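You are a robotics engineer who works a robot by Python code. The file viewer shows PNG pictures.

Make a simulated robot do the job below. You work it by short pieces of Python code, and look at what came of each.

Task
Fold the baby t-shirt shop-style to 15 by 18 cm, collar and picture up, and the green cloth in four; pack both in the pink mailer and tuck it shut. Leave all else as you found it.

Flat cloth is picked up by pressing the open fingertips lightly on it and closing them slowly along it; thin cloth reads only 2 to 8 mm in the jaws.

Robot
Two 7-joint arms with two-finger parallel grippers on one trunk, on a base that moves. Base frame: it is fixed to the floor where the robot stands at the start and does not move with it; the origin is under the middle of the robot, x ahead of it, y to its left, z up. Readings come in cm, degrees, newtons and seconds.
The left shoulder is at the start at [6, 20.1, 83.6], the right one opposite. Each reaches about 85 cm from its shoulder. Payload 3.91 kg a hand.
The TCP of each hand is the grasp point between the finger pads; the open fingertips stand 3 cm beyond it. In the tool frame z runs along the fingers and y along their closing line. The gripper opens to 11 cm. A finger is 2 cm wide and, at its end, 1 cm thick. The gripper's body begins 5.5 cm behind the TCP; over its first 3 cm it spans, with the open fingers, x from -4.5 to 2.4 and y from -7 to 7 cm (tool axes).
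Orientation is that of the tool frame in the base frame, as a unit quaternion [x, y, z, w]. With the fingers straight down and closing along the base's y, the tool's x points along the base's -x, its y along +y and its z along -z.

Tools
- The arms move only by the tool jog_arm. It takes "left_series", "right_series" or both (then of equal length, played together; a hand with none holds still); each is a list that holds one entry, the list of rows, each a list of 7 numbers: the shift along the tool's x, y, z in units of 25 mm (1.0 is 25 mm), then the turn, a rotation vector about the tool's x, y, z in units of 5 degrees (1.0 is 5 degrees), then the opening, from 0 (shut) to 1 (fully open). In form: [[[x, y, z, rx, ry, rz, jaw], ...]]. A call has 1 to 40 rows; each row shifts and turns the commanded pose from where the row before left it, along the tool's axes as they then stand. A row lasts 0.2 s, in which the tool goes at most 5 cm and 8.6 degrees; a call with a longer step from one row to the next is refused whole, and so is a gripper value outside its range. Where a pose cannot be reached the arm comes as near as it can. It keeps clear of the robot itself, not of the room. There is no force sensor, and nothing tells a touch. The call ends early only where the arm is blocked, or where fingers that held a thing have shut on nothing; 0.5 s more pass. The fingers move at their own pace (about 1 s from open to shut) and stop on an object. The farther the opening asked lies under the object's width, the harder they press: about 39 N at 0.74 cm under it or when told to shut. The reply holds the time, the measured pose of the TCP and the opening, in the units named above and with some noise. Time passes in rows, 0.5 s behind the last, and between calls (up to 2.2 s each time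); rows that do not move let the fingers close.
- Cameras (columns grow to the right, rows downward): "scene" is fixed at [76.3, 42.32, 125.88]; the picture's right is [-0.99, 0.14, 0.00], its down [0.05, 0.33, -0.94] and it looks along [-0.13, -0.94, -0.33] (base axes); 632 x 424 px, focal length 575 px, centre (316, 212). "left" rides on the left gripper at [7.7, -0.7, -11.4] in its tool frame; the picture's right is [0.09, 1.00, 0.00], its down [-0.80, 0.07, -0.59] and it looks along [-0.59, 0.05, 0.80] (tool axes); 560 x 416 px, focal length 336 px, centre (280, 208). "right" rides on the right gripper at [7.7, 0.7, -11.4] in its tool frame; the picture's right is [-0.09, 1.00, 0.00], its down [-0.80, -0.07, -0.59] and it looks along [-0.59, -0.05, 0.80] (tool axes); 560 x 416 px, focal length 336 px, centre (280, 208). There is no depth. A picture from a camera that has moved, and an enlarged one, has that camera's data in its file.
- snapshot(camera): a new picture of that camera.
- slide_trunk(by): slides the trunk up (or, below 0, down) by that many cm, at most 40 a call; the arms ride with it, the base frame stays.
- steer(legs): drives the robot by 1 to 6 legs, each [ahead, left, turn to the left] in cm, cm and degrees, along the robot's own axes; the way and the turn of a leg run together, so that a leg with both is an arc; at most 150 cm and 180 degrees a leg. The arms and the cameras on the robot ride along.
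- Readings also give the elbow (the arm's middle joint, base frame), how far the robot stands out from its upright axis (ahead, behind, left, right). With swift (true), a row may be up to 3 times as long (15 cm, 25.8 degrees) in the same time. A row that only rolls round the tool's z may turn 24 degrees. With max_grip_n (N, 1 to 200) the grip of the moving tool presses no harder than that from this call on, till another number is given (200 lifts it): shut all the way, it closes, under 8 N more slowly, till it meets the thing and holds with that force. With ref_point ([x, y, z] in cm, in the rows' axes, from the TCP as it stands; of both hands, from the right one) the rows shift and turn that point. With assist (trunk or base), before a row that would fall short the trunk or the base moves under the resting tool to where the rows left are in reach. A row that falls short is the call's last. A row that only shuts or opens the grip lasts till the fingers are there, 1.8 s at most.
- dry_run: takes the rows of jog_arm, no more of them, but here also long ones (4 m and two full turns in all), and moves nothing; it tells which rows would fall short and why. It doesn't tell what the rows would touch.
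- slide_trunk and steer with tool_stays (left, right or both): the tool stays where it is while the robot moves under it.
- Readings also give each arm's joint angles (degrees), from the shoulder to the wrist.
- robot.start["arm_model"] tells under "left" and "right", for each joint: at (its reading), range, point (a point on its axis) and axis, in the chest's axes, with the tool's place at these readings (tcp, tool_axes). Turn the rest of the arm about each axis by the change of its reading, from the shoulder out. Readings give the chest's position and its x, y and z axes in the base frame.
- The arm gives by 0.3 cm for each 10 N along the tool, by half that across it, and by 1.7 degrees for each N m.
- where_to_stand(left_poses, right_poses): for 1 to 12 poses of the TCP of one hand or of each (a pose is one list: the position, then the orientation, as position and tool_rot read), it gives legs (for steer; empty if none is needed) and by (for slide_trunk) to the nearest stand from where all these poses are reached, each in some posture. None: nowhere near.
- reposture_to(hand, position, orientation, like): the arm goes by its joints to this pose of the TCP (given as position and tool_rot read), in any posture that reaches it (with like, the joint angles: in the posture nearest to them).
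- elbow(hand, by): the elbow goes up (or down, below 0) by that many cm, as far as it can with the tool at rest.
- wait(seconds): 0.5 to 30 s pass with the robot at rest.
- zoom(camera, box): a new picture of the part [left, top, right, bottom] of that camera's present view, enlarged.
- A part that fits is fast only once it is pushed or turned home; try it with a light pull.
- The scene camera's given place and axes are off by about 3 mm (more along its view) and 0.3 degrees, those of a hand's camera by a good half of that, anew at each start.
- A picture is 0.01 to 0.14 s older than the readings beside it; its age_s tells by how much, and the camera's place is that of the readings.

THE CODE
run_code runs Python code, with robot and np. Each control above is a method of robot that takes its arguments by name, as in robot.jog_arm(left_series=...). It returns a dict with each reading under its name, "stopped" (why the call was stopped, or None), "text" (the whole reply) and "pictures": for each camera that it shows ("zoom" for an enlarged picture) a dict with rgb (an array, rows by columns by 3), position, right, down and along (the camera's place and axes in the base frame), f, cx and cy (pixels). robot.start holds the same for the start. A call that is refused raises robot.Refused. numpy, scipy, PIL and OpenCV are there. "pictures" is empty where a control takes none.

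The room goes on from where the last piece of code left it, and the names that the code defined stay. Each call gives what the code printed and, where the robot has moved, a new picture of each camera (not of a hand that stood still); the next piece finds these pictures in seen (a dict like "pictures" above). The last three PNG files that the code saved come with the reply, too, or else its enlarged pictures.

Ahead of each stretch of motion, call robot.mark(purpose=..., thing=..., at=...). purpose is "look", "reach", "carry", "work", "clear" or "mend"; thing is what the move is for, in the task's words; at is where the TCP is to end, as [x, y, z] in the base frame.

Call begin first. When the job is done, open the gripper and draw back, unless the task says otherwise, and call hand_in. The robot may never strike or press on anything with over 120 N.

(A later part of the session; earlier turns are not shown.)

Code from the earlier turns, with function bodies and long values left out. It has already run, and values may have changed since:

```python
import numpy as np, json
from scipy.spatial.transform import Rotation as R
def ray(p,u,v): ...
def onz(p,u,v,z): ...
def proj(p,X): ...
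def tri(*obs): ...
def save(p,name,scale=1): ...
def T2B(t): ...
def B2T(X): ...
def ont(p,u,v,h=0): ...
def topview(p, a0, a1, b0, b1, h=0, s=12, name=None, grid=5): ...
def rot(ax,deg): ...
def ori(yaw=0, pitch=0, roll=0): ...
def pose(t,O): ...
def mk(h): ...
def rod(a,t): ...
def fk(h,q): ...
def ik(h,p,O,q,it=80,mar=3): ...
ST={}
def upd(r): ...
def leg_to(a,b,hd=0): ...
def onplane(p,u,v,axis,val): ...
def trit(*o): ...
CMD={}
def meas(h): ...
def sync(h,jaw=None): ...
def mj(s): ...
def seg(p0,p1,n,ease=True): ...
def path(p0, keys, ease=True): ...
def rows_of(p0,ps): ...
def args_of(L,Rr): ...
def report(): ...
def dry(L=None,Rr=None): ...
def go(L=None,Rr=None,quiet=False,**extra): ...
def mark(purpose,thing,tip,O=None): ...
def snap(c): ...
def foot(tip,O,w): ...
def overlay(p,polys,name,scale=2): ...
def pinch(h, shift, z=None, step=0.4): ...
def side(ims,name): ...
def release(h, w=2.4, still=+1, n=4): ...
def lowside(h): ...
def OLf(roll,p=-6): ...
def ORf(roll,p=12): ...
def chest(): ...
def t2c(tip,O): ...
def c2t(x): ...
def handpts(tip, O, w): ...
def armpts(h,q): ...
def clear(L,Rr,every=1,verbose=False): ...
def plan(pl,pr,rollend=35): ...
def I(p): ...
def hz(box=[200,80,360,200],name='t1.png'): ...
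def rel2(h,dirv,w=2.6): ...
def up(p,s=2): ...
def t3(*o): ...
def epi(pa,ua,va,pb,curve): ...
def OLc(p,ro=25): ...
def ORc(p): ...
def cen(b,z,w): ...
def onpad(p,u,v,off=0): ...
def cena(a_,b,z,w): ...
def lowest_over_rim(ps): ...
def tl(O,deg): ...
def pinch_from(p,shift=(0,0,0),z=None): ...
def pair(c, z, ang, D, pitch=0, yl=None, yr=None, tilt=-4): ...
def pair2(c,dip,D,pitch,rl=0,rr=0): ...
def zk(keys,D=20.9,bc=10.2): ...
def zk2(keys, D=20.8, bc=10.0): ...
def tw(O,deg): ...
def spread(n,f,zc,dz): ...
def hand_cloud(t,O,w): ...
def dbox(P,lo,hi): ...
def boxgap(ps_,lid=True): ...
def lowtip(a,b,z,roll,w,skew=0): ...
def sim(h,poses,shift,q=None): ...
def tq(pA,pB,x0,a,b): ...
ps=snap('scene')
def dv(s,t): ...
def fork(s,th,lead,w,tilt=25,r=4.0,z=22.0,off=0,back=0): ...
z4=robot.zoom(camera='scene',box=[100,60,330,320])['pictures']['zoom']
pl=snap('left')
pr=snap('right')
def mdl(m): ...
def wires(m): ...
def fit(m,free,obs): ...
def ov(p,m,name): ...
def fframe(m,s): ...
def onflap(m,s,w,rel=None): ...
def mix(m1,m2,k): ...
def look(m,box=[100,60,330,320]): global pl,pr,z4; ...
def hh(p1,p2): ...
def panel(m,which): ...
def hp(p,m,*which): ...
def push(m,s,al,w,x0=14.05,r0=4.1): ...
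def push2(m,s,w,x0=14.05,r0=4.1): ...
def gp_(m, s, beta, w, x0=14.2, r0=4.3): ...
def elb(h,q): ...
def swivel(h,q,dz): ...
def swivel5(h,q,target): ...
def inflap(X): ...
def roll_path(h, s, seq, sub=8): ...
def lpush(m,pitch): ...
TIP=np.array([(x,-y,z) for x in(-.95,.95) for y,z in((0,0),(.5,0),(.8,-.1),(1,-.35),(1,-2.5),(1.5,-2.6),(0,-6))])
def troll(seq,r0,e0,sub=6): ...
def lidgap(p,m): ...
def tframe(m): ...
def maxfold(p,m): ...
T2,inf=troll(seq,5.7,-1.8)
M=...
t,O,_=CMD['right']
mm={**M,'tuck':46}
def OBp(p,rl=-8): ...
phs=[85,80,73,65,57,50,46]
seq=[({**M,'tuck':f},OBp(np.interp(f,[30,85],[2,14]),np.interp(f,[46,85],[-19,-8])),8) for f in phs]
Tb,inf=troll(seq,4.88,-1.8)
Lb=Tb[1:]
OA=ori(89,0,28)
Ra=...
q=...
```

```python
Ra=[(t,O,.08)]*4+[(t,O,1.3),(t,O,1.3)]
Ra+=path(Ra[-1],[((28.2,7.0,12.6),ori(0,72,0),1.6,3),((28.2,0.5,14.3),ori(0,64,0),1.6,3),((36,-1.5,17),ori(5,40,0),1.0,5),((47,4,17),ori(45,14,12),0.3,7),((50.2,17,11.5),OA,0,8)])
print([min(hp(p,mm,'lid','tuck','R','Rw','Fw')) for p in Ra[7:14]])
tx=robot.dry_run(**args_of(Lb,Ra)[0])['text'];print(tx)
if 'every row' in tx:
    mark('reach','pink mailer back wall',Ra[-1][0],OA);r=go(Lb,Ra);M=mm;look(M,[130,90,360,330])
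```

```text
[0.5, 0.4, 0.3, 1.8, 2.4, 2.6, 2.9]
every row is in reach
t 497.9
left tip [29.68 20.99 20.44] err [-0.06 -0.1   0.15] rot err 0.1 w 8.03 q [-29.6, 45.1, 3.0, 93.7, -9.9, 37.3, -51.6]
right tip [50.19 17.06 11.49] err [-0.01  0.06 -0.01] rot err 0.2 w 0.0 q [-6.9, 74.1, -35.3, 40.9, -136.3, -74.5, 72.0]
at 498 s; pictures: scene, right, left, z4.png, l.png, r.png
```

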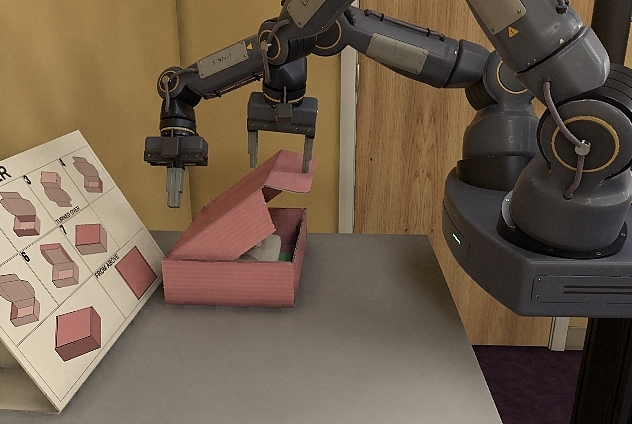

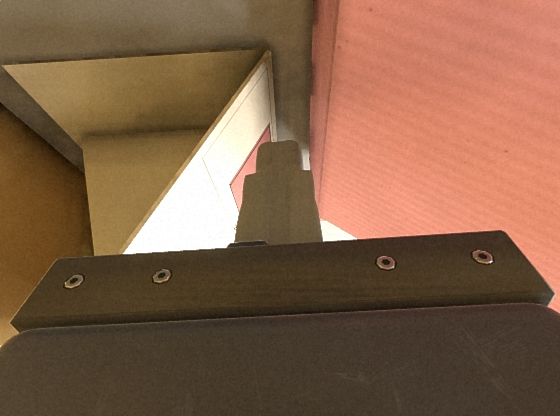

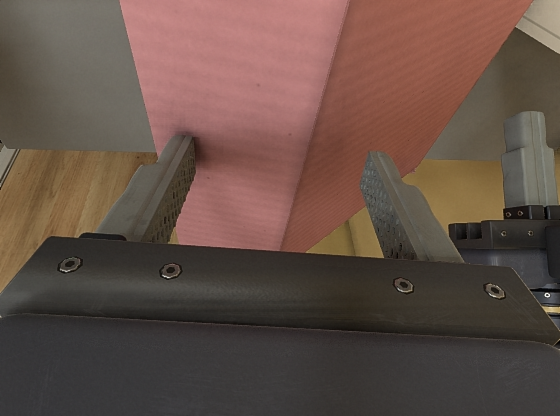

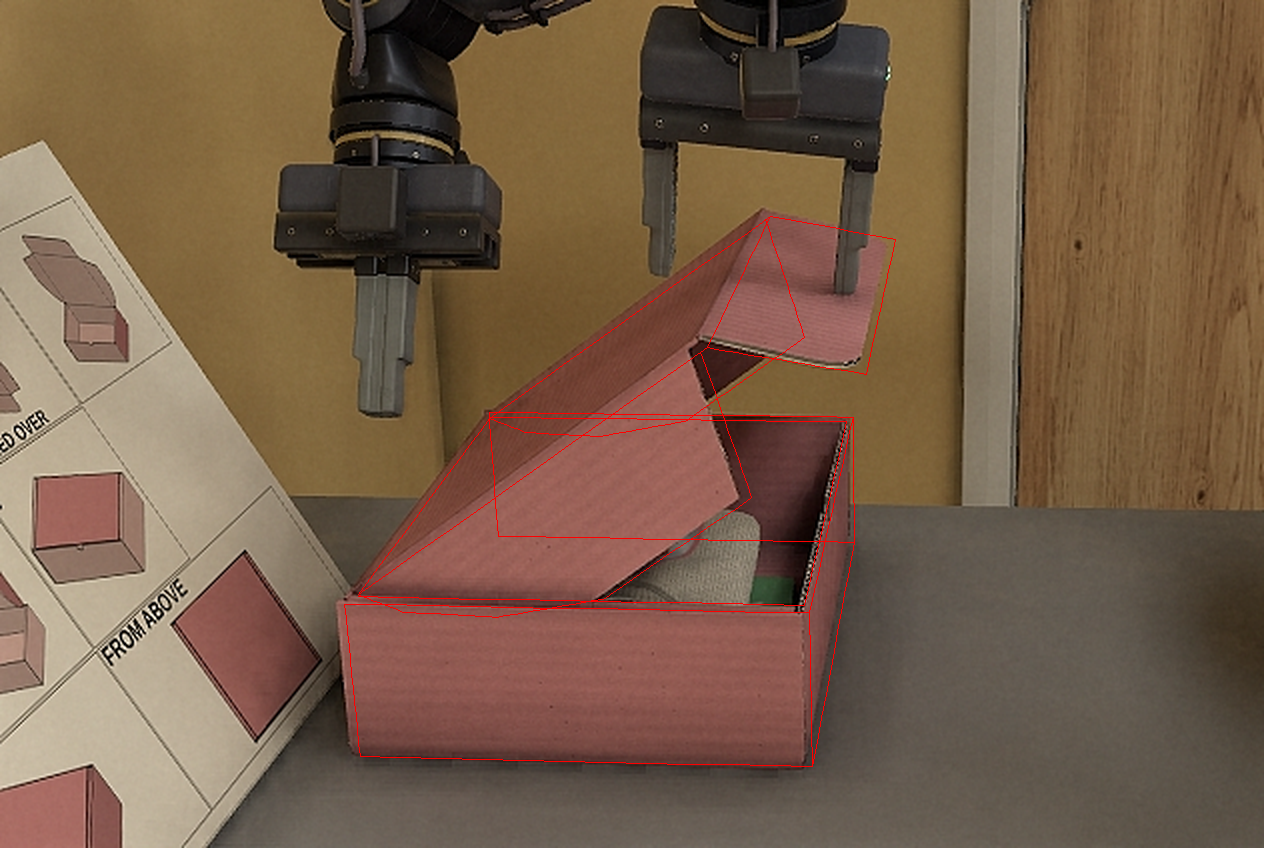

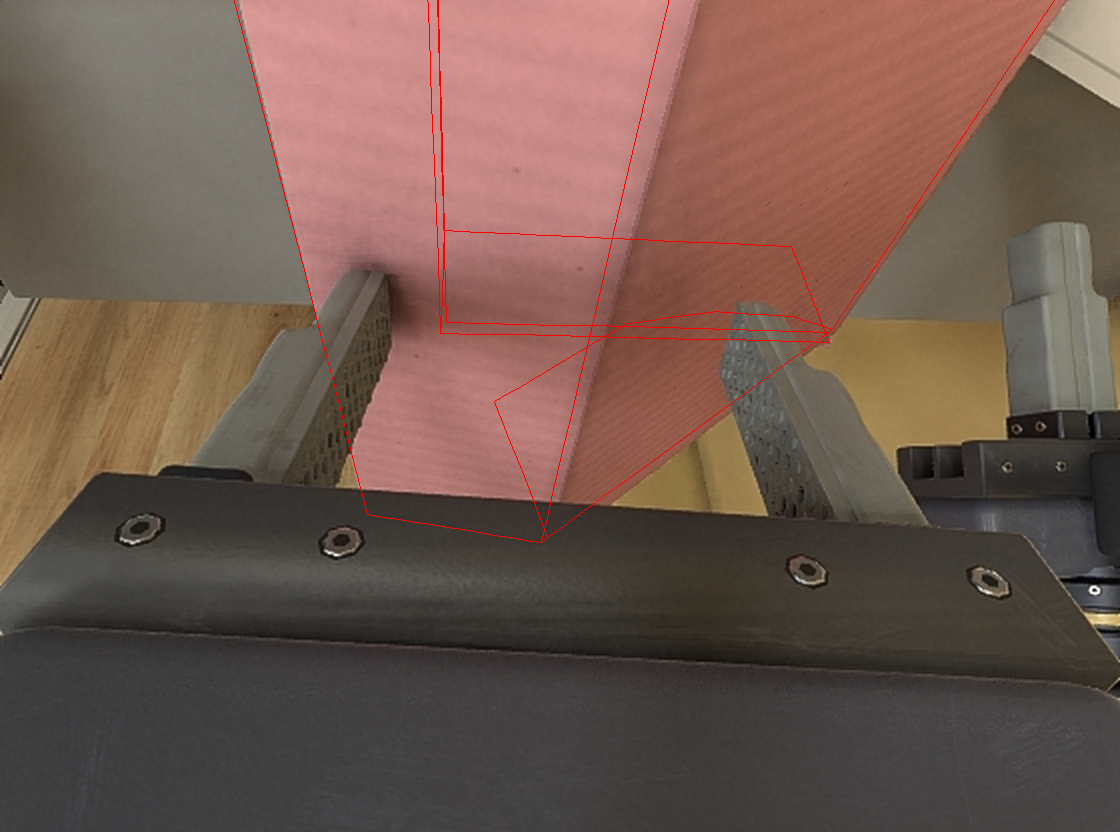

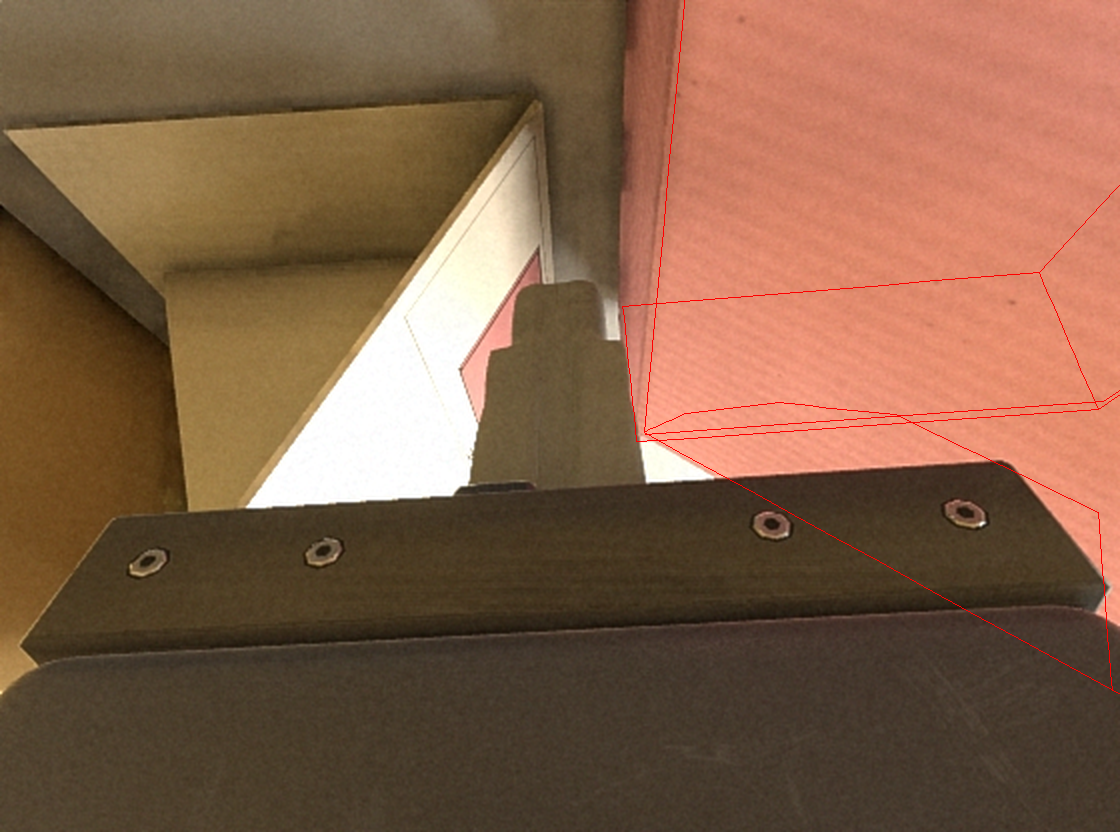

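```python
M=fit(M,['a','b','z','yaw','pitch','lid','tuck'],[(z4,337,600,'Lbt'),(z4,798,610,'Lft'),(z4,352,753,'Lbb'),(z4,806,767,'Lfb'),(z4,851,419,'Rft'),(z4,700,339,'Lk'),(z4,738,497,'Ltop'),(z4,861,364,'Ltk'),(z4,888,232,'Rtk'),(z4,767,212,'Rk'),(z4,487,412,'Rh')])
print('card',ont(pr,541/2,100/2,0).round(2),ont(pr,552/2,280/2,0).round(2))
print('box back bottom',ont(pr,627/2,0,0).round(2),ont(pr,619/2,300/2,0).round(2),'back top',ont(pr,672/2,0,7.9).round(2),ont(pr,641/2,380/2,7.9).round(2))
Q=mdl(M);print({k:Q[k].round(2) for k in('Lbt','Rbt','Lfi','Rfi','Lft','Rft','Lk','Rk')})
t,O=meas('left');c,F=tframe(M);X=(t-O[:,1]*4.015+TIP@O.T-c)@F;print(X[X[:,2].argmin()].round(2))
z5=robot.zoom(camera='scene',box=[260,125,330,195])['pictures']['zoom'];save(z5,'z1.png',2)
z6=robot.zoom(camera='scene',box=[255,200,325,272])['pictures']['zoom'];save(z6,'z2.png',2)
z7=robot.zoom(camera='scene',box=[145,230,215,280])['pictures']['zoom'];save(z7,'z3.png',2)
```

```text
{'a': 47.53, 'b': 19.65, 'z': 8.18, 'yaw': -1.52, 'pitch': 0.05, 'lid': 36.56, 'L': 90.0, 'R': 90.5, 'tuck': 44.28} res 0.23
card [50.56 20.29  0.  ] [51.28 30.79  0.  ]
box back bottom [47.47 17.05  0.  ] [47.97 33.07  0.  ] back top [47.33 11.97  7.9 ] [47.71 27.35  7.9 ]
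{'Lbt': array([48.19, 33.44,  8.19]), 'Rbt': array([47.46,  5.85,  8.19]), 'Lfi': array([27.03, 33.15,  8.17]), 'Rfi': array([26.34,  7.26,  8.17]), 'Lft': array([26.75, 34.01,  8.16]), 'Rft': array([26.02,  6.42,  8.16]), 'Lk': array([31.23, 32.81, 20.5 ]), 'Rk': array([30.56,  7.38, 20.5 ])}
[ 5.29 -1.59 -0.04]
at 498 s; pictures: z1.png, z2.png, z3.png
```

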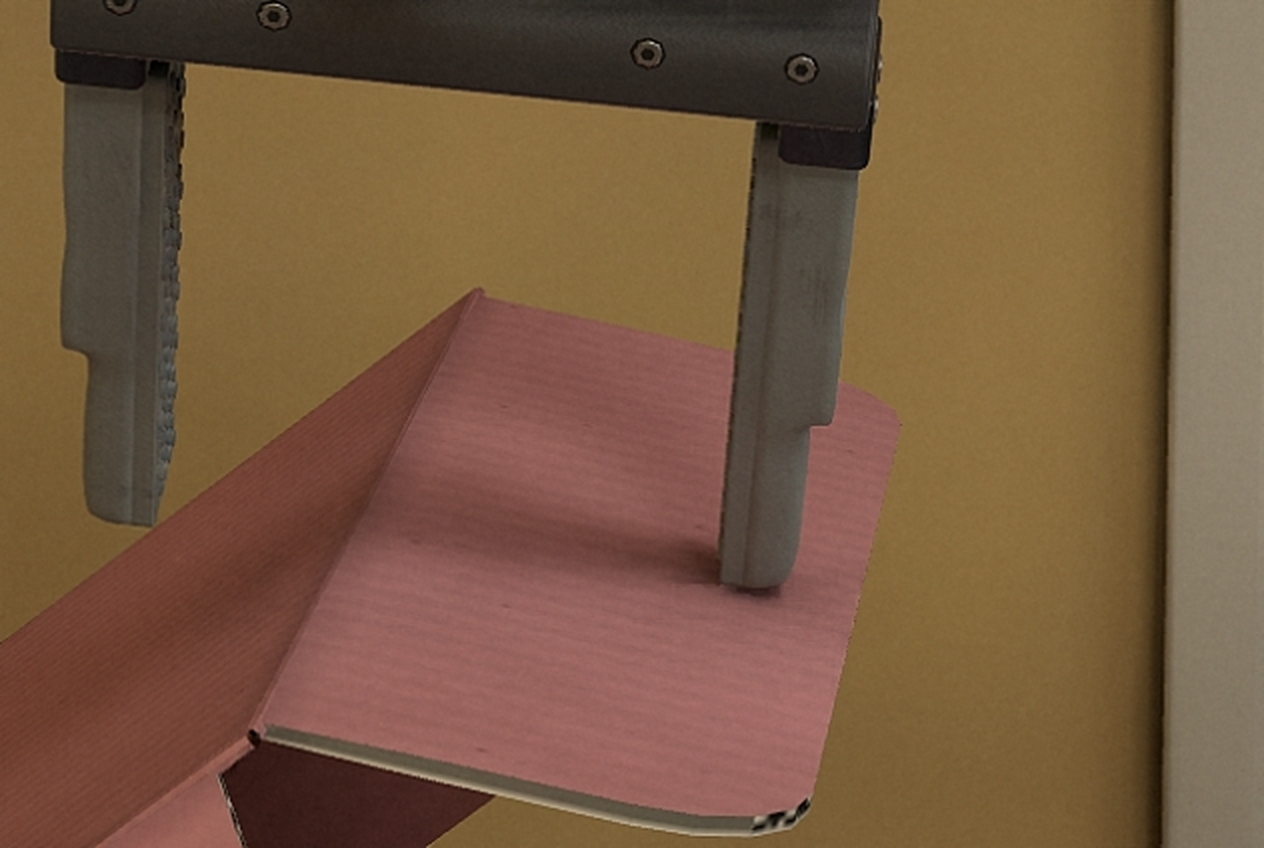

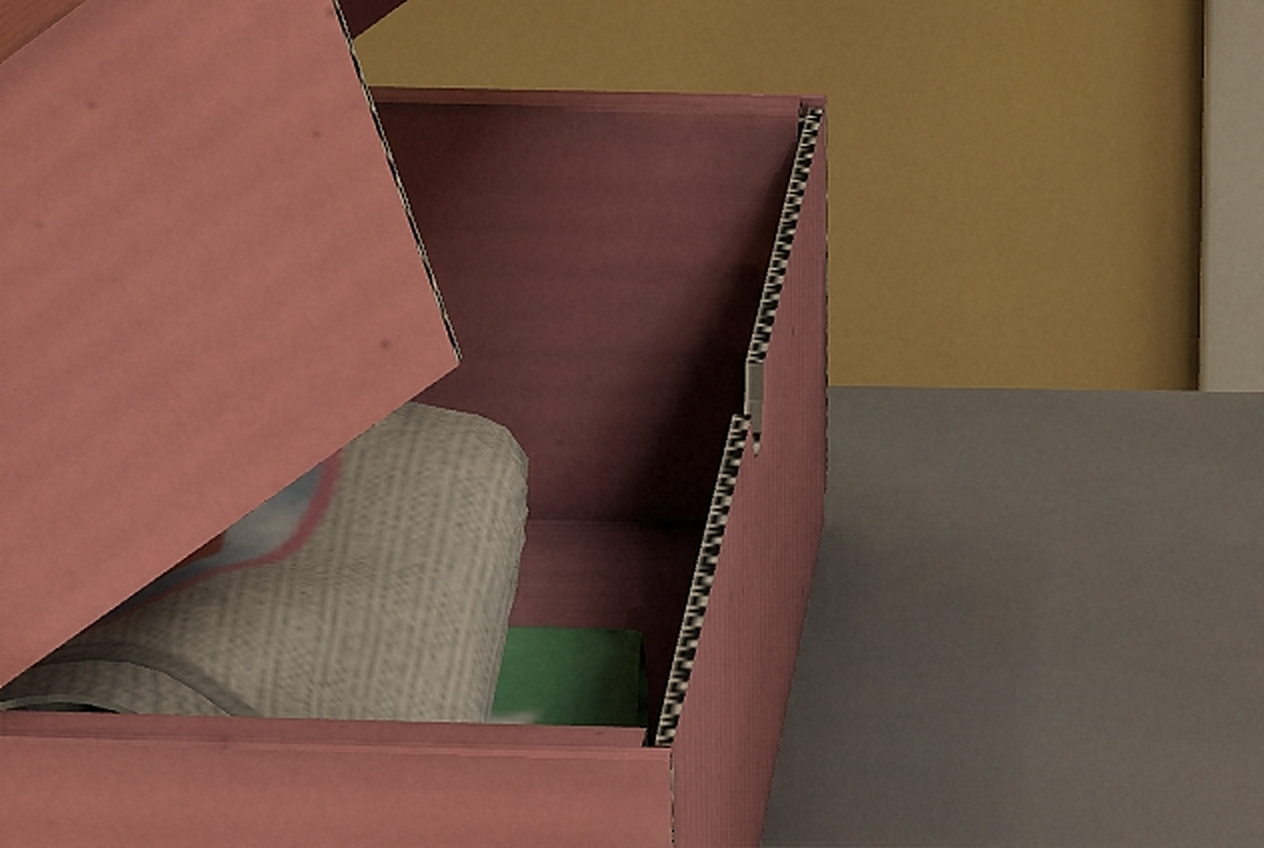

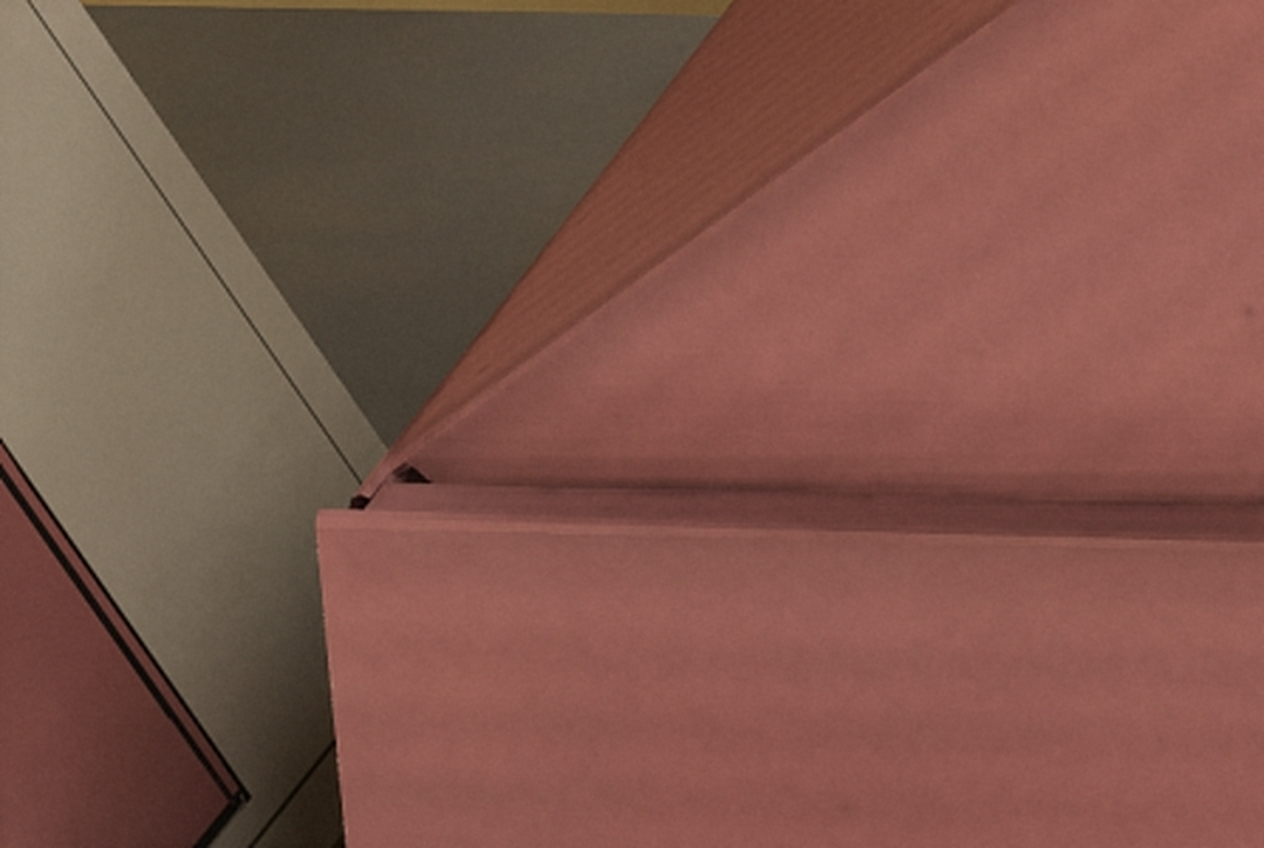

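```python
M={**M,'z':8.05,'pitch':-0.2}
Rr=path(CMD['right'],[((49.3,20.2,7.6),OA,0,3),((48.75,21,6.5),OA,0,3)])
print([hp(p,M,'lid') for p in Rr], 'card gap',min((lambda X:((X[:,0]-50.5)*np.cos(np.radians(38))-X[:,2]*np.sin(np.radians(38))).max())(hand_cloud(*p)) for p in Rr[-1:]))
sch=[(45,36.5,5),(49,36.3,6),(55,36,8),(62,35.3,10),(69,34.5,12),(76,33.5,14),(83,32.3,16),(90,31,18),(96,29.8,19.5),(102,28.6,21),(107,27.6,22),(110,27,22.5)]
seq=[({**M,'tuck':f,'lid':l},OBp(p,np.interp(f,[45,110],[-19,-14])),8) for f,l,p in sch];T3,inf=troll(seq,5.25,-1.6)
T3=[(p[0]-tframe(m)[1][:,0]*.4*min(1,i/2),p[1],p[2]) for i,(p,(m,_,_)) in enumerate(zip(T3,seq))]
print(T3[0][0]-CMD['left'][0])
for (m,_,_),p,i in zip(seq,T3,inf):
    Q=mdl(m);print(m['tuck'],m['lid'],p[0].round(2),i,'far gap',lidgap(p,m),'tip',((Q['Ltk']+Q['Rtk'])/2).round(2),hp(p,m,'Fw'))
L=[CMD['left']]*6+T3;dry(L,Rr);clear(L,Rr,2)
```

```text
[[2.6], [1.2], [0.8], [0.5], [0.3], [0.2]] card gap -4.312644457191964
[-0.01 -0.11  0.2 ]
45 36.5 [29.73 20.98 20.49] [ 5.25 -1.6   0.17] far gap (1.56, 18.6) tip [23.91 20.28 19.4 ] [11.7]
49 36.3 [29.93 20.99 20.16] [ 5.25 -1.6   0.17] far gap (1.53, 18.2) tip [23.96 20.28 18.83] [11.3]
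55 36 [30.17 21.02 19.72] [ 5.25 -1.6   0.17] far gap (1.52, 17.9) tip [24.11 20.28 17.99] [10.7]
62 35.3 [30.23 21.06 19.03] [ 5.25 -1.6   0.17] far gap (1.31, 17.5) tip [24.33 20.27 16.9 ] [9.8]
69 34.5 [30.35 21.08 18.33] [ 5.25 -1.6   0.17] far gap (1.15, 17.1) tip [24.65 20.26 15.83] [8.9]
76 33.5 [30.52 21.11 17.61] [ 5.25 -1.6   0.17] far gap (1.04, 16.6) tip [25.06 20.25 14.76] [8.1]
83 32.3 [30.73 21.13 16.88] [ 5.25 -1.6   0.17] far gap (0.98, 16.1) tip [25.56 20.24 13.69] [7.1]
90 31 [31.   21.14 16.17] [ 5.25 -1.6   0.17] far gap (0.98, 15.6) tip [26.15 20.22 12.7 ] [6.3]
96 29.8 [31.28 21.15 15.59] [ 5.25 -1.6   0.17] far gap (1.01, 15.2) tip [26.72 20.21 11.91] [5.6]
102 28.6 [31.59 21.15 15.07] [ 5.25 -1.6   0.17] far gap (1.1, 14.7) tip [27.34 20.19 11.23] [5.0]
107 27.6 [31.88 21.15 14.67] [ 5.25 -1.6   0.17] far gap (1.19, 14.3) tip [27.89 20.18 10.73] [4.5]
110 27 [32.07 21.14 14.45] [ 5.25 -1.6   0.17] far gap (1.26, 14.0) tip [28.23 20.17 10.47] [4.3]
left_series 18 rows; max step 0.8 cm 2.1 deg
right_series 18 rows; max step 2.3 cm 0.0 deg
every row is in reach
arm gap [7.2 5.1 4.4 4.1 4.3 4.2 3.9 3.9 4. ] q [-48.  54. -18. 101. -19.  13. -35.] [ -10.   78.  -34.   46. -135.  -67.   70.]
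at 498 s; pictures: scene
```

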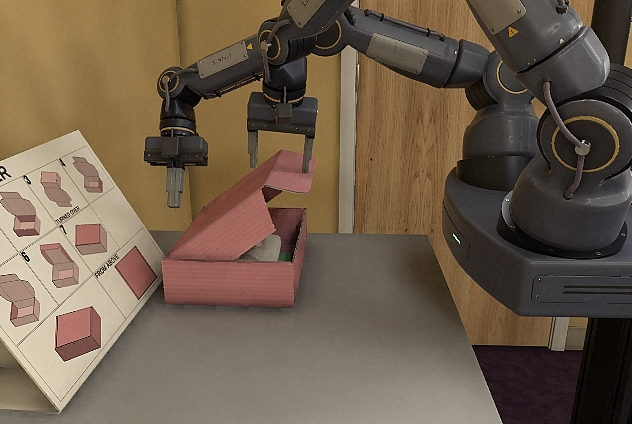

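```python
sch=[(45,36.5),(49,36.3),(55,36),(62,35.3),(69,34.5),(76,33.5),(83,32.3),(90,31),(96,29.8),(102,28.6),(107,27.6),(110,27)]
seq=[({**M,'tuck':f,'lid':l},OBp(np.interp(f,[45,110],[5,13]),np.interp(f,[45,110],[-19,-11])),float(np.interp(f,[49,90],[8,9.5]))) for f,l in sch];T3,inf=troll(seq,5.25,-1.6)
T3=[(p[0]-tframe(m)[1][:,0]*.4*min(1,i/2),p[1],p[2]) for i,(p,(m,_,_)) in enumerate(zip(T3,seq))]
print([lidgap(p,m) for (m,_,_),p in zip(seq,T3)])
L=[CMD['left']]*6+T3[1:];clear(L,Rr,2,verbose=True);print('hands',hh(L[-1],Rr[-1]))
if 'every row' in robot.dry_run(**args_of(L,Rr)[0])['text'] and min(lidgap(p,m)[0] for (m,_,_),p in zip(seq,T3))>.5:
    mark('work','pink mailer tuck flap',L[-1][0],L[-1][1]);r=go(L,Rr);M={**M,'tuck':106,'lid':27};look(M,[140,130,340,320])
```

```text
[(1.56, 18.6), (1.48, 18.2), (1.5, 17.6), (1.36, 16.9), (1.27, 16.2), (1.23, 15.4), (1.23, 14.6), (1.29, 13.8), (1.24, 13.2), (1.25, 12.7), (1.29, 12.2), (1.33, 12.0)]
0 7.2 (np.int64(23), np.int64(39)) [27.49 28.71 42.41] [21.79 11.14 43.89] elbows [10.53 47.61 60.55] [21.79 11.14 43.89]
3 4.7 (np.int64(16), np.int64(43)) [33.67 22.2  31.47] [33.59 11.39 36.46] elbows [10.53 47.61 60.55] [21.98 12.76 42.95]
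6 4.2 (np.int64(17), np.int64(43)) [33.62 22.79 33.66] [33.45 11.7  36.22] elbows [10.66 47.29 60.41] [21.96 13.   42.94]
9 4.2 (np.int64(17), np.int64(43)) [33.87 22.26 31.85] [33.45 11.7  36.22] elbows [10.95 45.41 59.86] [21.96 13.   42.94]
12 3.6 (np.int64(23), np.int64(41)) [27.57 26.37 38.26] [25.79 12.57 40.7 ] elbows [11.35 43.18 58.95] [21.96 13.   42.94]
15 3.1 (np.int64(23), np.int64(42)) [27.67 25.48 36.67] [29.62 12.14 38.46] elbows [11.52 41.34 58.16] [21.96 13.   42.94]
arm gap [7.2 5.1 4.4 4.2 4.2 4.1 3.6 3.3 3. ] q [-38.  56.  -8.  90. -17.  29. -43.] [ -10.   78.  -34.   46. -135.  -67.   70.]
hands 4.520928972353649
t 501.7
left tip [32.79 20.85 14.02] err [-0.21 -0.1   0.06] rot err 0.6 w 9.63 q [-37.7, 55.4, -7.3, 90.5, -17.3, 29.8, -43.4]
right tip [48.82 21.07  6.5 ] err [0.07 0.07 0.  ] rot err 0.3 w 0.0 q [-10.0, 77.4, -34.2, 46.8, -133.8, -66.2, 70.3]
at 502 s; pictures: scene, right, left, z4.png, l.png, r.png
```

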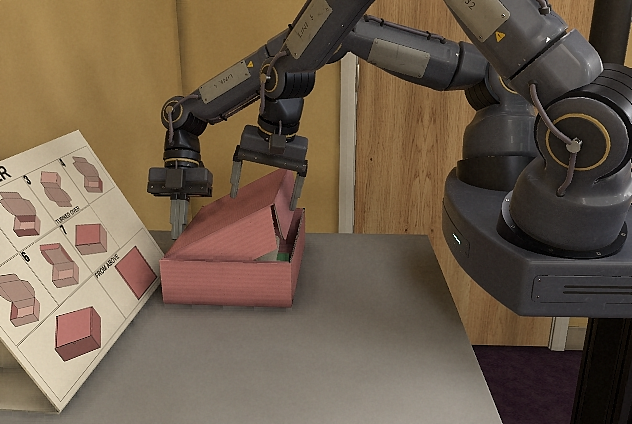

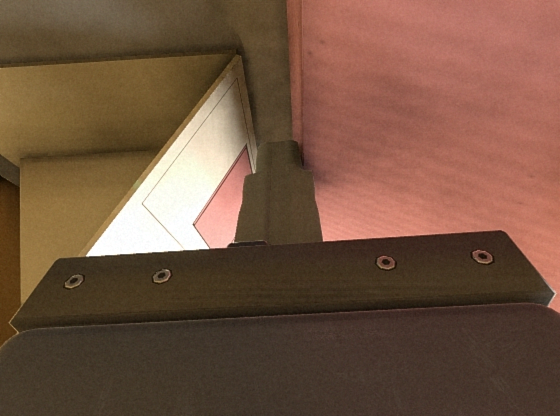

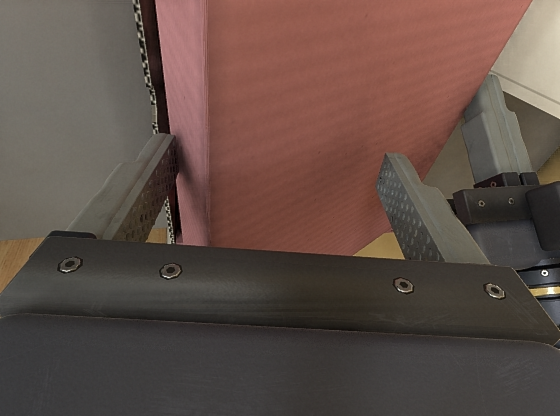

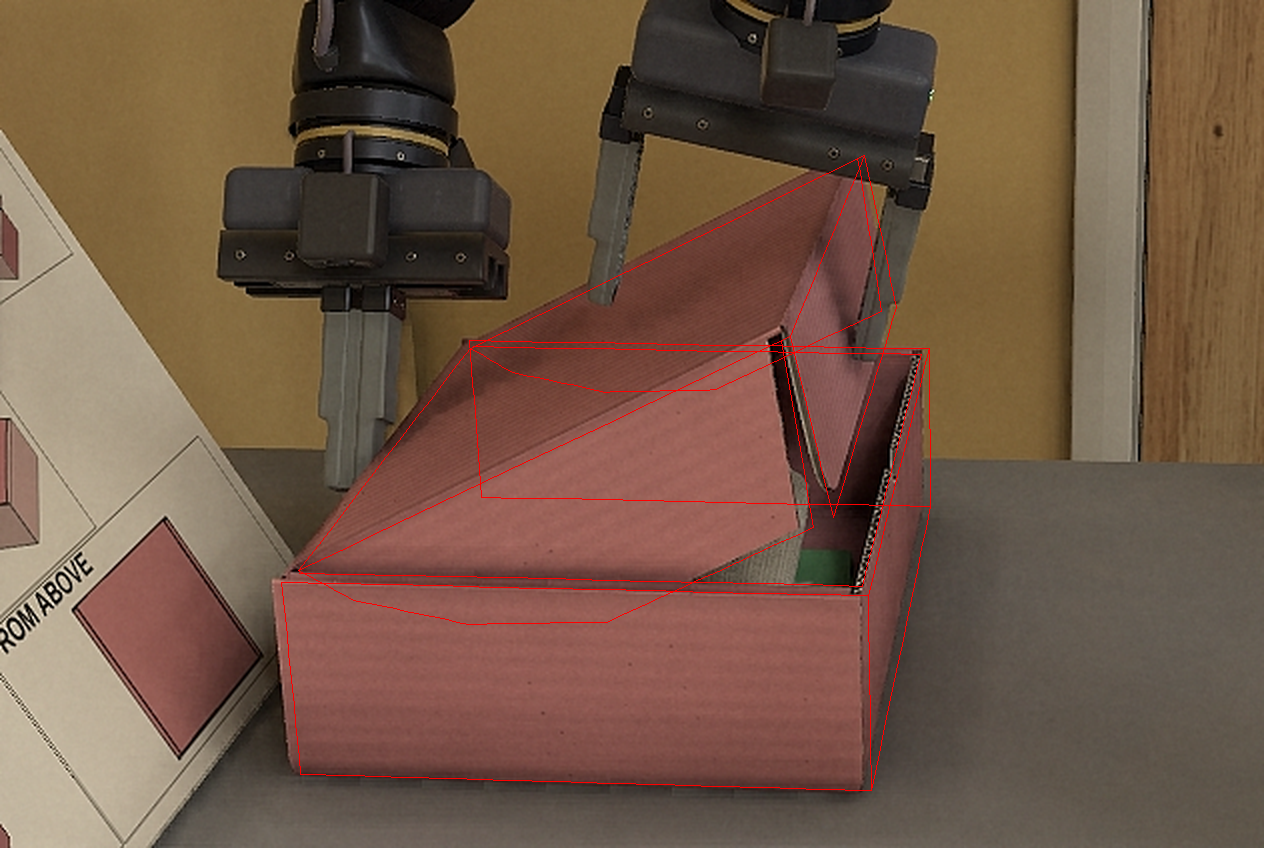

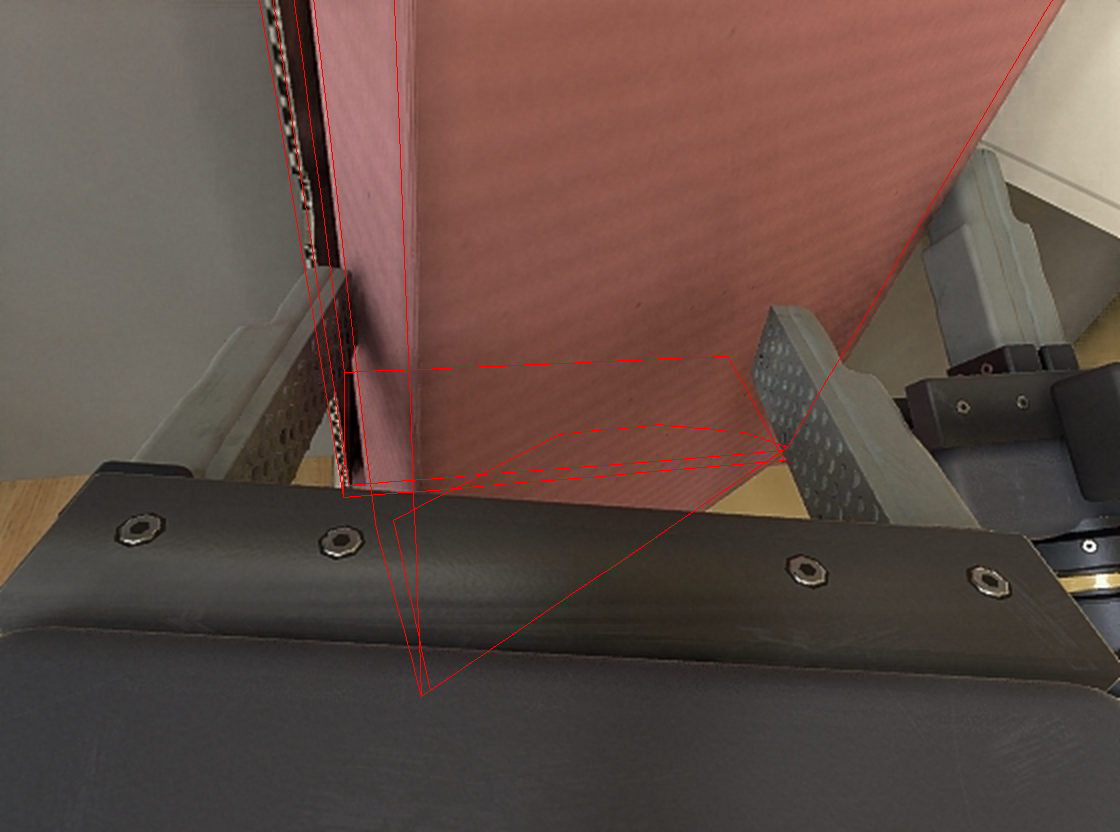

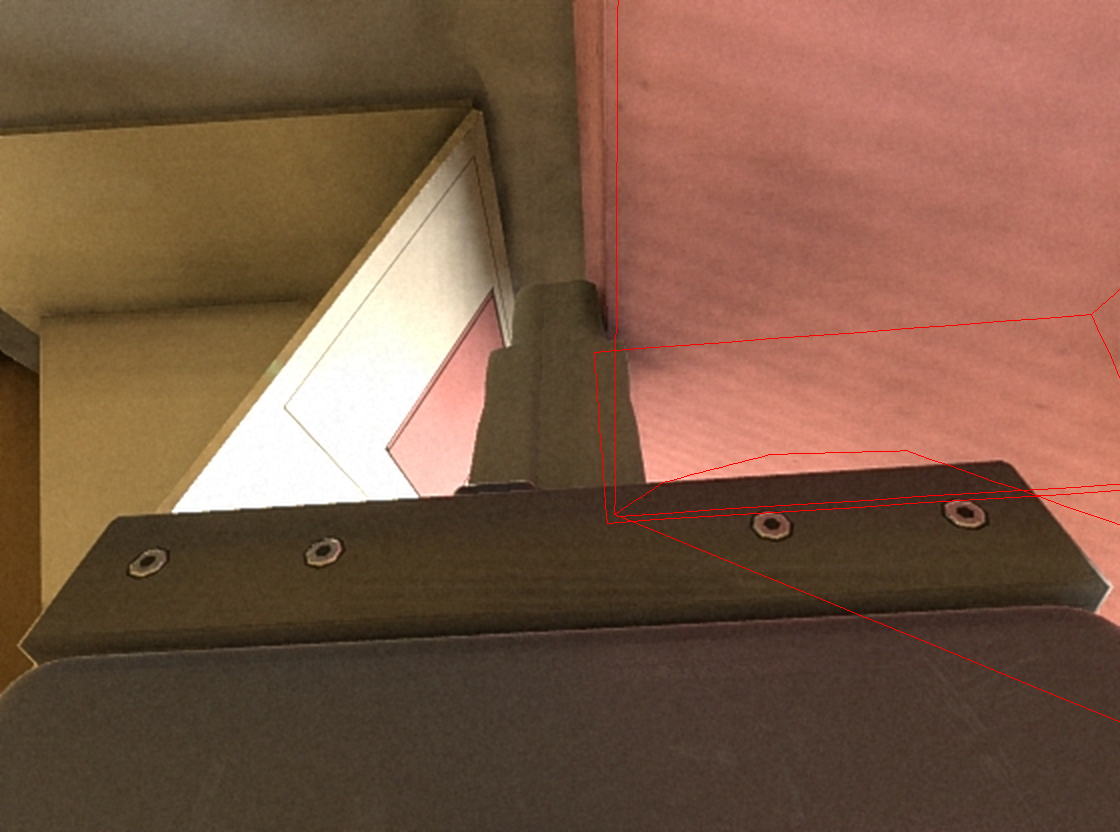

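```python
M=fit(M,['a','b','z','yaw','pitch','lid'],[(z4,273,579,'Lbt'),(z4,860,594,'Lft'),(z4,291,770,'Lbb'),(z4,863,790,'Lfb'),(z4,922,350,'Rft'),(z4,777,333,'Lk'),(z4,799,527,'Ltop'),(z4,465,341,'Rh')])
def linefit(m,obs):
    best=[]
    for f in np.arange(95,116,.5):
        Q=mdl({**m,'tuck':f});c,F=tframe({**m,'tuck':f});e=[]
        for p,u,v in obs:
            sh=np.array([.2,0,-.3]) if np.linalg.norm(p['position']-ps['position'])<1 else 0
            A,B=[proj(p,T2B(Q[k]+.17*F[:,2]+sh)) for k in('Ltk','Rtk')];d=(B-A)/np.linalg.norm(B-A);x=np.array([u/2,v/2])-A;e.append(d[0]*x[1]-d[1]*x[0])
        best.append((np.abs(e).mean(),f))
    return min(best)
f1=linefit(M,[(pl,313,0),(pl,356,345)]);f2=linefit(M,[(z4,840,482),(z4,875,360)]);print(f1,f2)
print('wall inner top by left cam',ont(pl,281/2,0,7.95).round(2),ont(pl,316/2,250/2,7.95).round(2),'model',mdl(M)['Lfi'].round(2),mdl(M)['Rfi'].round(2))
M['tuck']=(f1[1]+f2[1])/2
t,O=meas('left');c,F=tframe(M);X=(t-O[:,1]*ST['left_width']/2+TIP@O.T-c)@F;print('contact',X[X[:,2].argmin()].round(2),'far',lidgap((t,O,ST['left_width']),M))
for l in(27,22,20,19,18,17):
    Q=mdl({**M,'lid':l});print(l,((Q['Ltk']+Q['Rtk'])/2).round(2),'wall',((Q['Lfi']+Q['Rfi'])/2).round(2))
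```

```text
{'a': 47.87, 'b': 19.52, 'z': 8.16, 'yaw': -1.72, 'pitch': 0.11, 'lid': 27.24, 'L': 90.0, 'R': 90.5, 'tuck': 106.0} res 0.18
(np.float64(0.9968176106441469), np.float64(104.5)) (np.float64(0.7784207600422213), np.float64(105.5))
wall inner top by left cam [26.97 25.58  7.95] [26.73 18.86  7.95] model [27.42 33.09  8.12] [26.64  7.2   8.12]
contact [ 4.97 -1.56  0.35] far (1.06, 12.3)
27 [27.95 20.12 10.58] wall [27.03 20.14  8.12]
22 [27.82 20.12  8.83] wall [27.03 20.14  8.12]
20 [27.81 20.12  8.13] wall [27.03 20.14  8.12]
19 [27.81 20.12  7.78] wall [27.03 20.14  8.12]
18 [27.82 20.12  7.43] wall [27.03 20.14  8.12]
17 [27.84 20.12  7.08] wall [27.03 20.14  8.12]
at 502 s; pictures: none, as the robot has not moved
```

```python
t,O,w=CMD['left'];c,F=tframe(M);X=(t-O[:,1]*w/2+TIP@O.T-c)@F;i0=X[:,2].argmin();XC=X[i0]
def bpose(m,pitch,w,roll=-11):
    c,F=tframe(m);O=OBp(pitch,roll);return (c+F@XC-O@TIP[i0]+O[:,1]*w/2,O,w)
lams=[26.5,25,23.3,21.6,20,18.6,17.3,16.3,15.8]
mm=[{**M,'lid':l,'tuck':M['tuck']+np.interp(l,[15.8,19,24,27],[-.5,.5,.5,0])} for l in lams]
L=[bpose(m,np.interp(m['lid'],[15.8,27],[17,13]),9.5,np.interp(m['lid'],[15.8,27],[-9,-11])) for m in mm]
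for p,m in zip(L,mm):print(m['lid'],p[0].round(2),lidgap(p,m),'near low',(p[0]-p[1][:,1]*4.75+TIP@p[1].T)[:,2].min().round(2))
clear(L,None,2);print(hh(L[-1],CMD['right']))
if 'every row' in robot.dry_run(**args_of(L,None)[0])['text']:
    mark('work','pink mailer lid',L[-1][0],L[-1][1]);r=go(L);M=mm[-1];look(M,[140,150,330,320])
```

```text
26.5 [32.95 20.95 13.72] (1.02, 12.1) near low 12.35
25 [32.85 20.96 13.24] (0.9, 12.0) near low 11.83
23.3 [32.75 20.96 12.7 ] (0.76, 11.9) near low 11.24
21.6 [32.65 20.97 12.15] (0.62, 11.8) near low 10.65
20 [32.58 20.97 11.64] (0.48, 11.7) near low 10.09
18.6 [32.51 20.97 11.19] (0.35, 11.6) near low 9.59
17.3 [32.43 20.97 10.77] (0.23, 11.6) near low 9.14
16.3 [32.38 20.98 10.45] (0.13, 11.5) near low 8.79
15.8 [32.36 20.98 10.28] (0.09, 11.5) near low 8.61
arm gap [2.9 3.  3.3 3.6 3.8] q [-44.  60. -14.  94. -20.  21. -37.] [ -10.   78.  -34.   46. -134.  -67.   70.]
5.5904784961082035
t 503.8
left tip [32.22 20.89 10.46] err [-0.14 -0.09  0.17] rot err 0.3 w 9.67 q [-43.6, 59.9, -13.8, 94.1, -19.7, 20.4, -37.0]
right tip [48.84 21.06  6.51] err [0.09 0.06 0.01] rot err 0.3 w 0.0 q [-10.1, 77.4, -34.2, 46.9, -133.8, -66.1, 70.3]
at 504 s; pictures: scene, left, z4.png, l.png, r.png
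```

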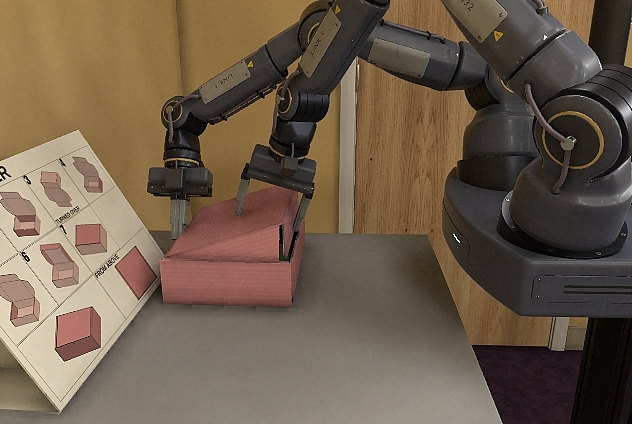

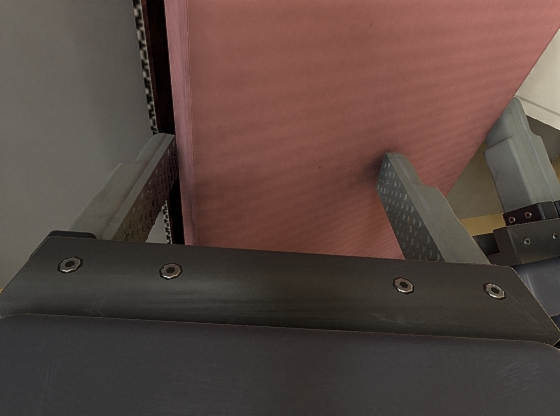

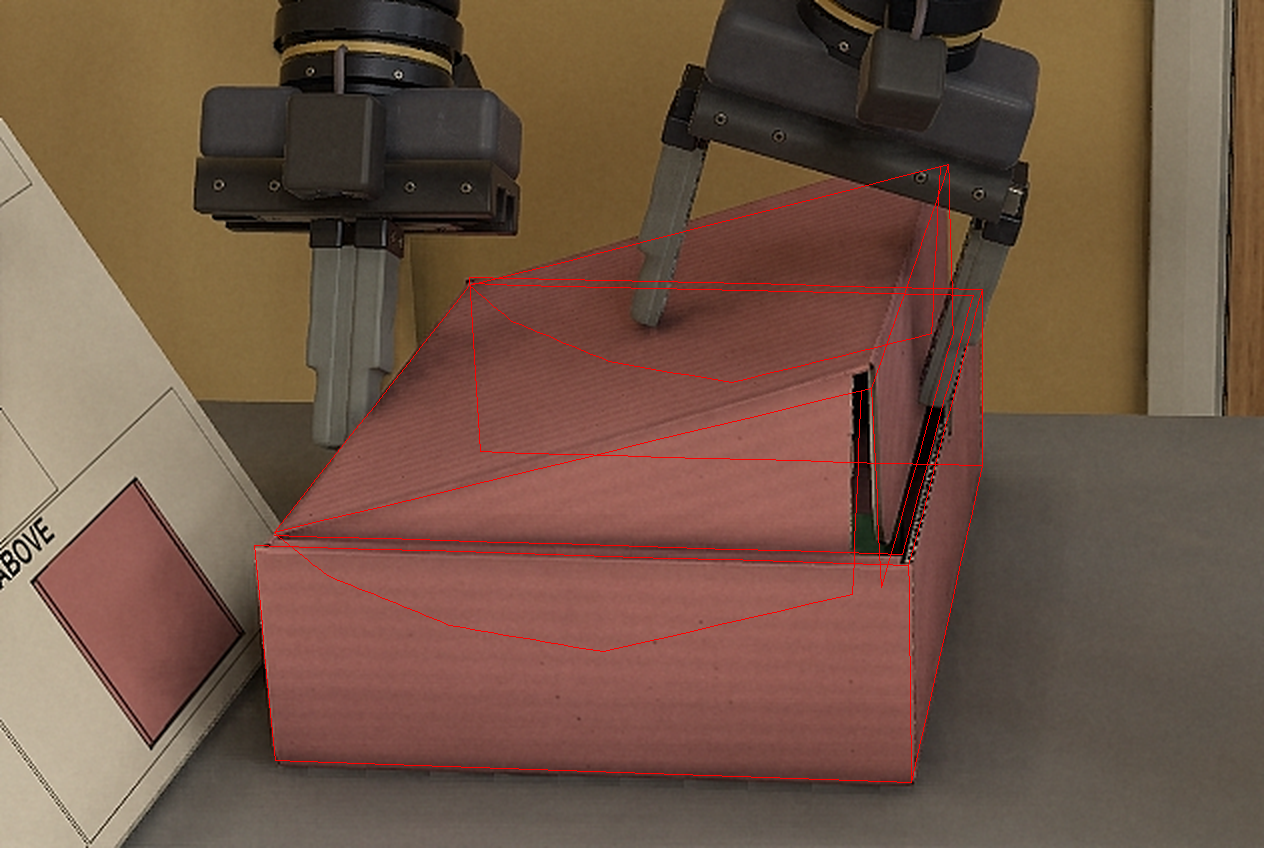

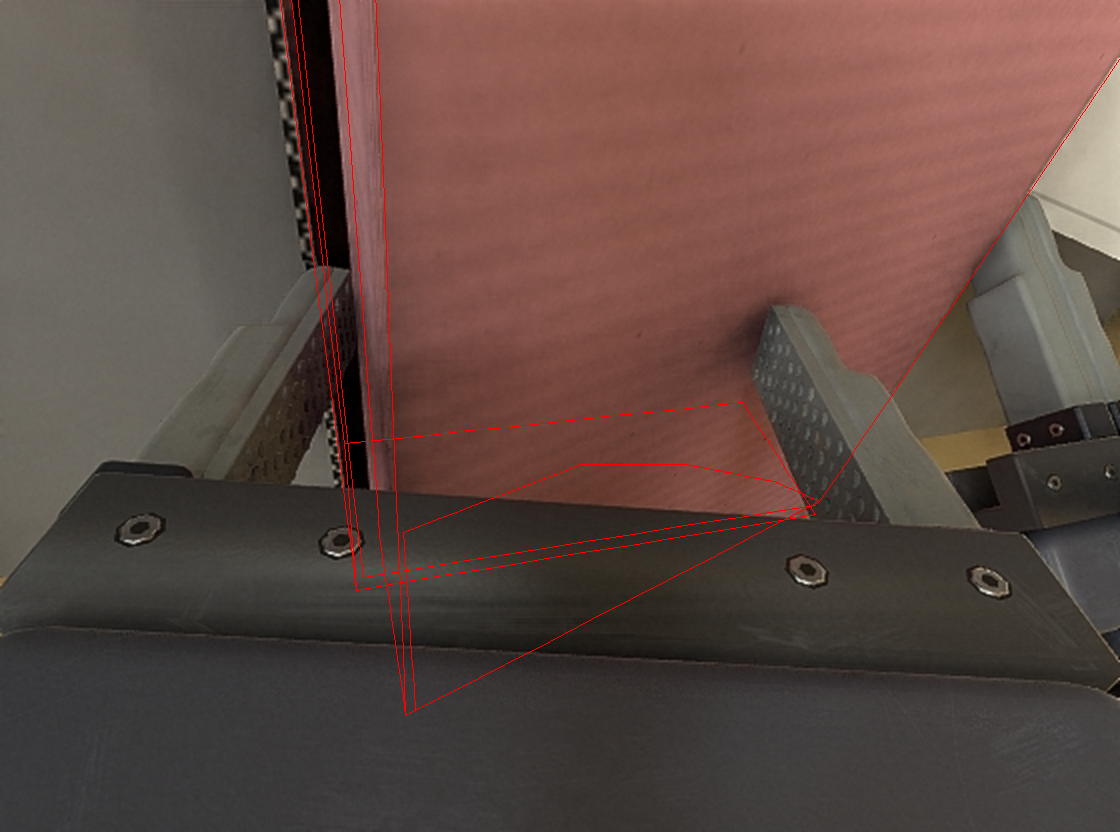

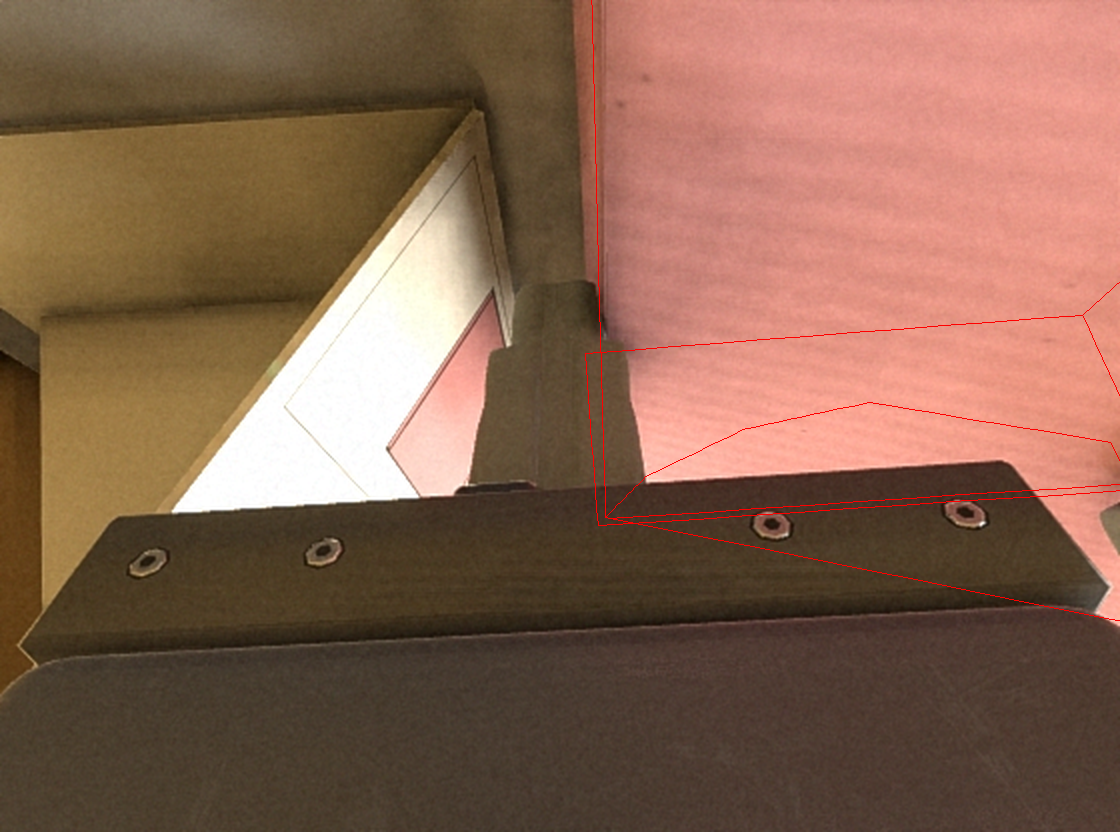

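```python
t,O,w=CMD['left'];N0=t-O[:,1]*w/2;F0=t+O[:,1]*w/2;print(N0.round(2),F0.round(2))
def two(N,Fp,roll):
    d=Fp-N;w=float(np.linalg.norm(d));y=d/w
    O=OBp(0,roll);z=O[:,2]-y*(O[:,2]@y);z/=np.linalg.norm(z);return ((N+Fp)/2,np.c_[np.cross(y,z),y,z],w)
p=two(N0,F0,-9);print(np.degrees(R.from_matrix(p[1]@O.T).magnitude()))
L=[two(N0+[na,0,nz],F0+[fa,0,fz],rl) for na,nz,fa,fz,rl in[(0,-.1,-.04,-.25,-9.5),(-.05,-.25,-.1,-.6,-10),(-.1,-.35,-.16,-.95,-10.5),(-.45,-.35,-.2,-1.2,-11),(-.9,-.25,-.24,-1.4,-11.5),(-1.3,-.1,-.26,-1.5,-12)]]
print([round(p[2],1) for p in L]);clear(L,None,2)
if 'every row' in robot.dry_run(**args_of(L,None)[0])['text']:
    r=go(L);M={**M,'lid':11,'tuck':97};look(M,[140,170,330,320])
```

```text
[27.81 20.84  8.9 ] [36.9  21.11 11.67]
0.30571225868440344
[9.4, 9.4, 9.3, 9.5, 9.9, 10.2]
arm gap [4.  4.3 4.4] q [-33.  61.  -4.  90. -17.  28. -45.] [ -10.   78.  -34.   46. -134.  -67.   70.]
t 505.5
left tip [31.63 20.88  9.63] err [ 0.05 -0.1   0.14] rot err 0.5 w 10.26 q [-33.6, 60.2, -4.8, 90.2, -15.2, 27.3, -45.9]
right tip [48.72 21.09  6.5 ] err [-0.03  0.09 -0.  ] rot err 0.4 w 0.0 q [-10.0, 77.5, -34.2, 46.9, -133.9, -66.3, 70.2]
at 506 s; pictures: scene, left, z4.png, l.png, r.png
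```

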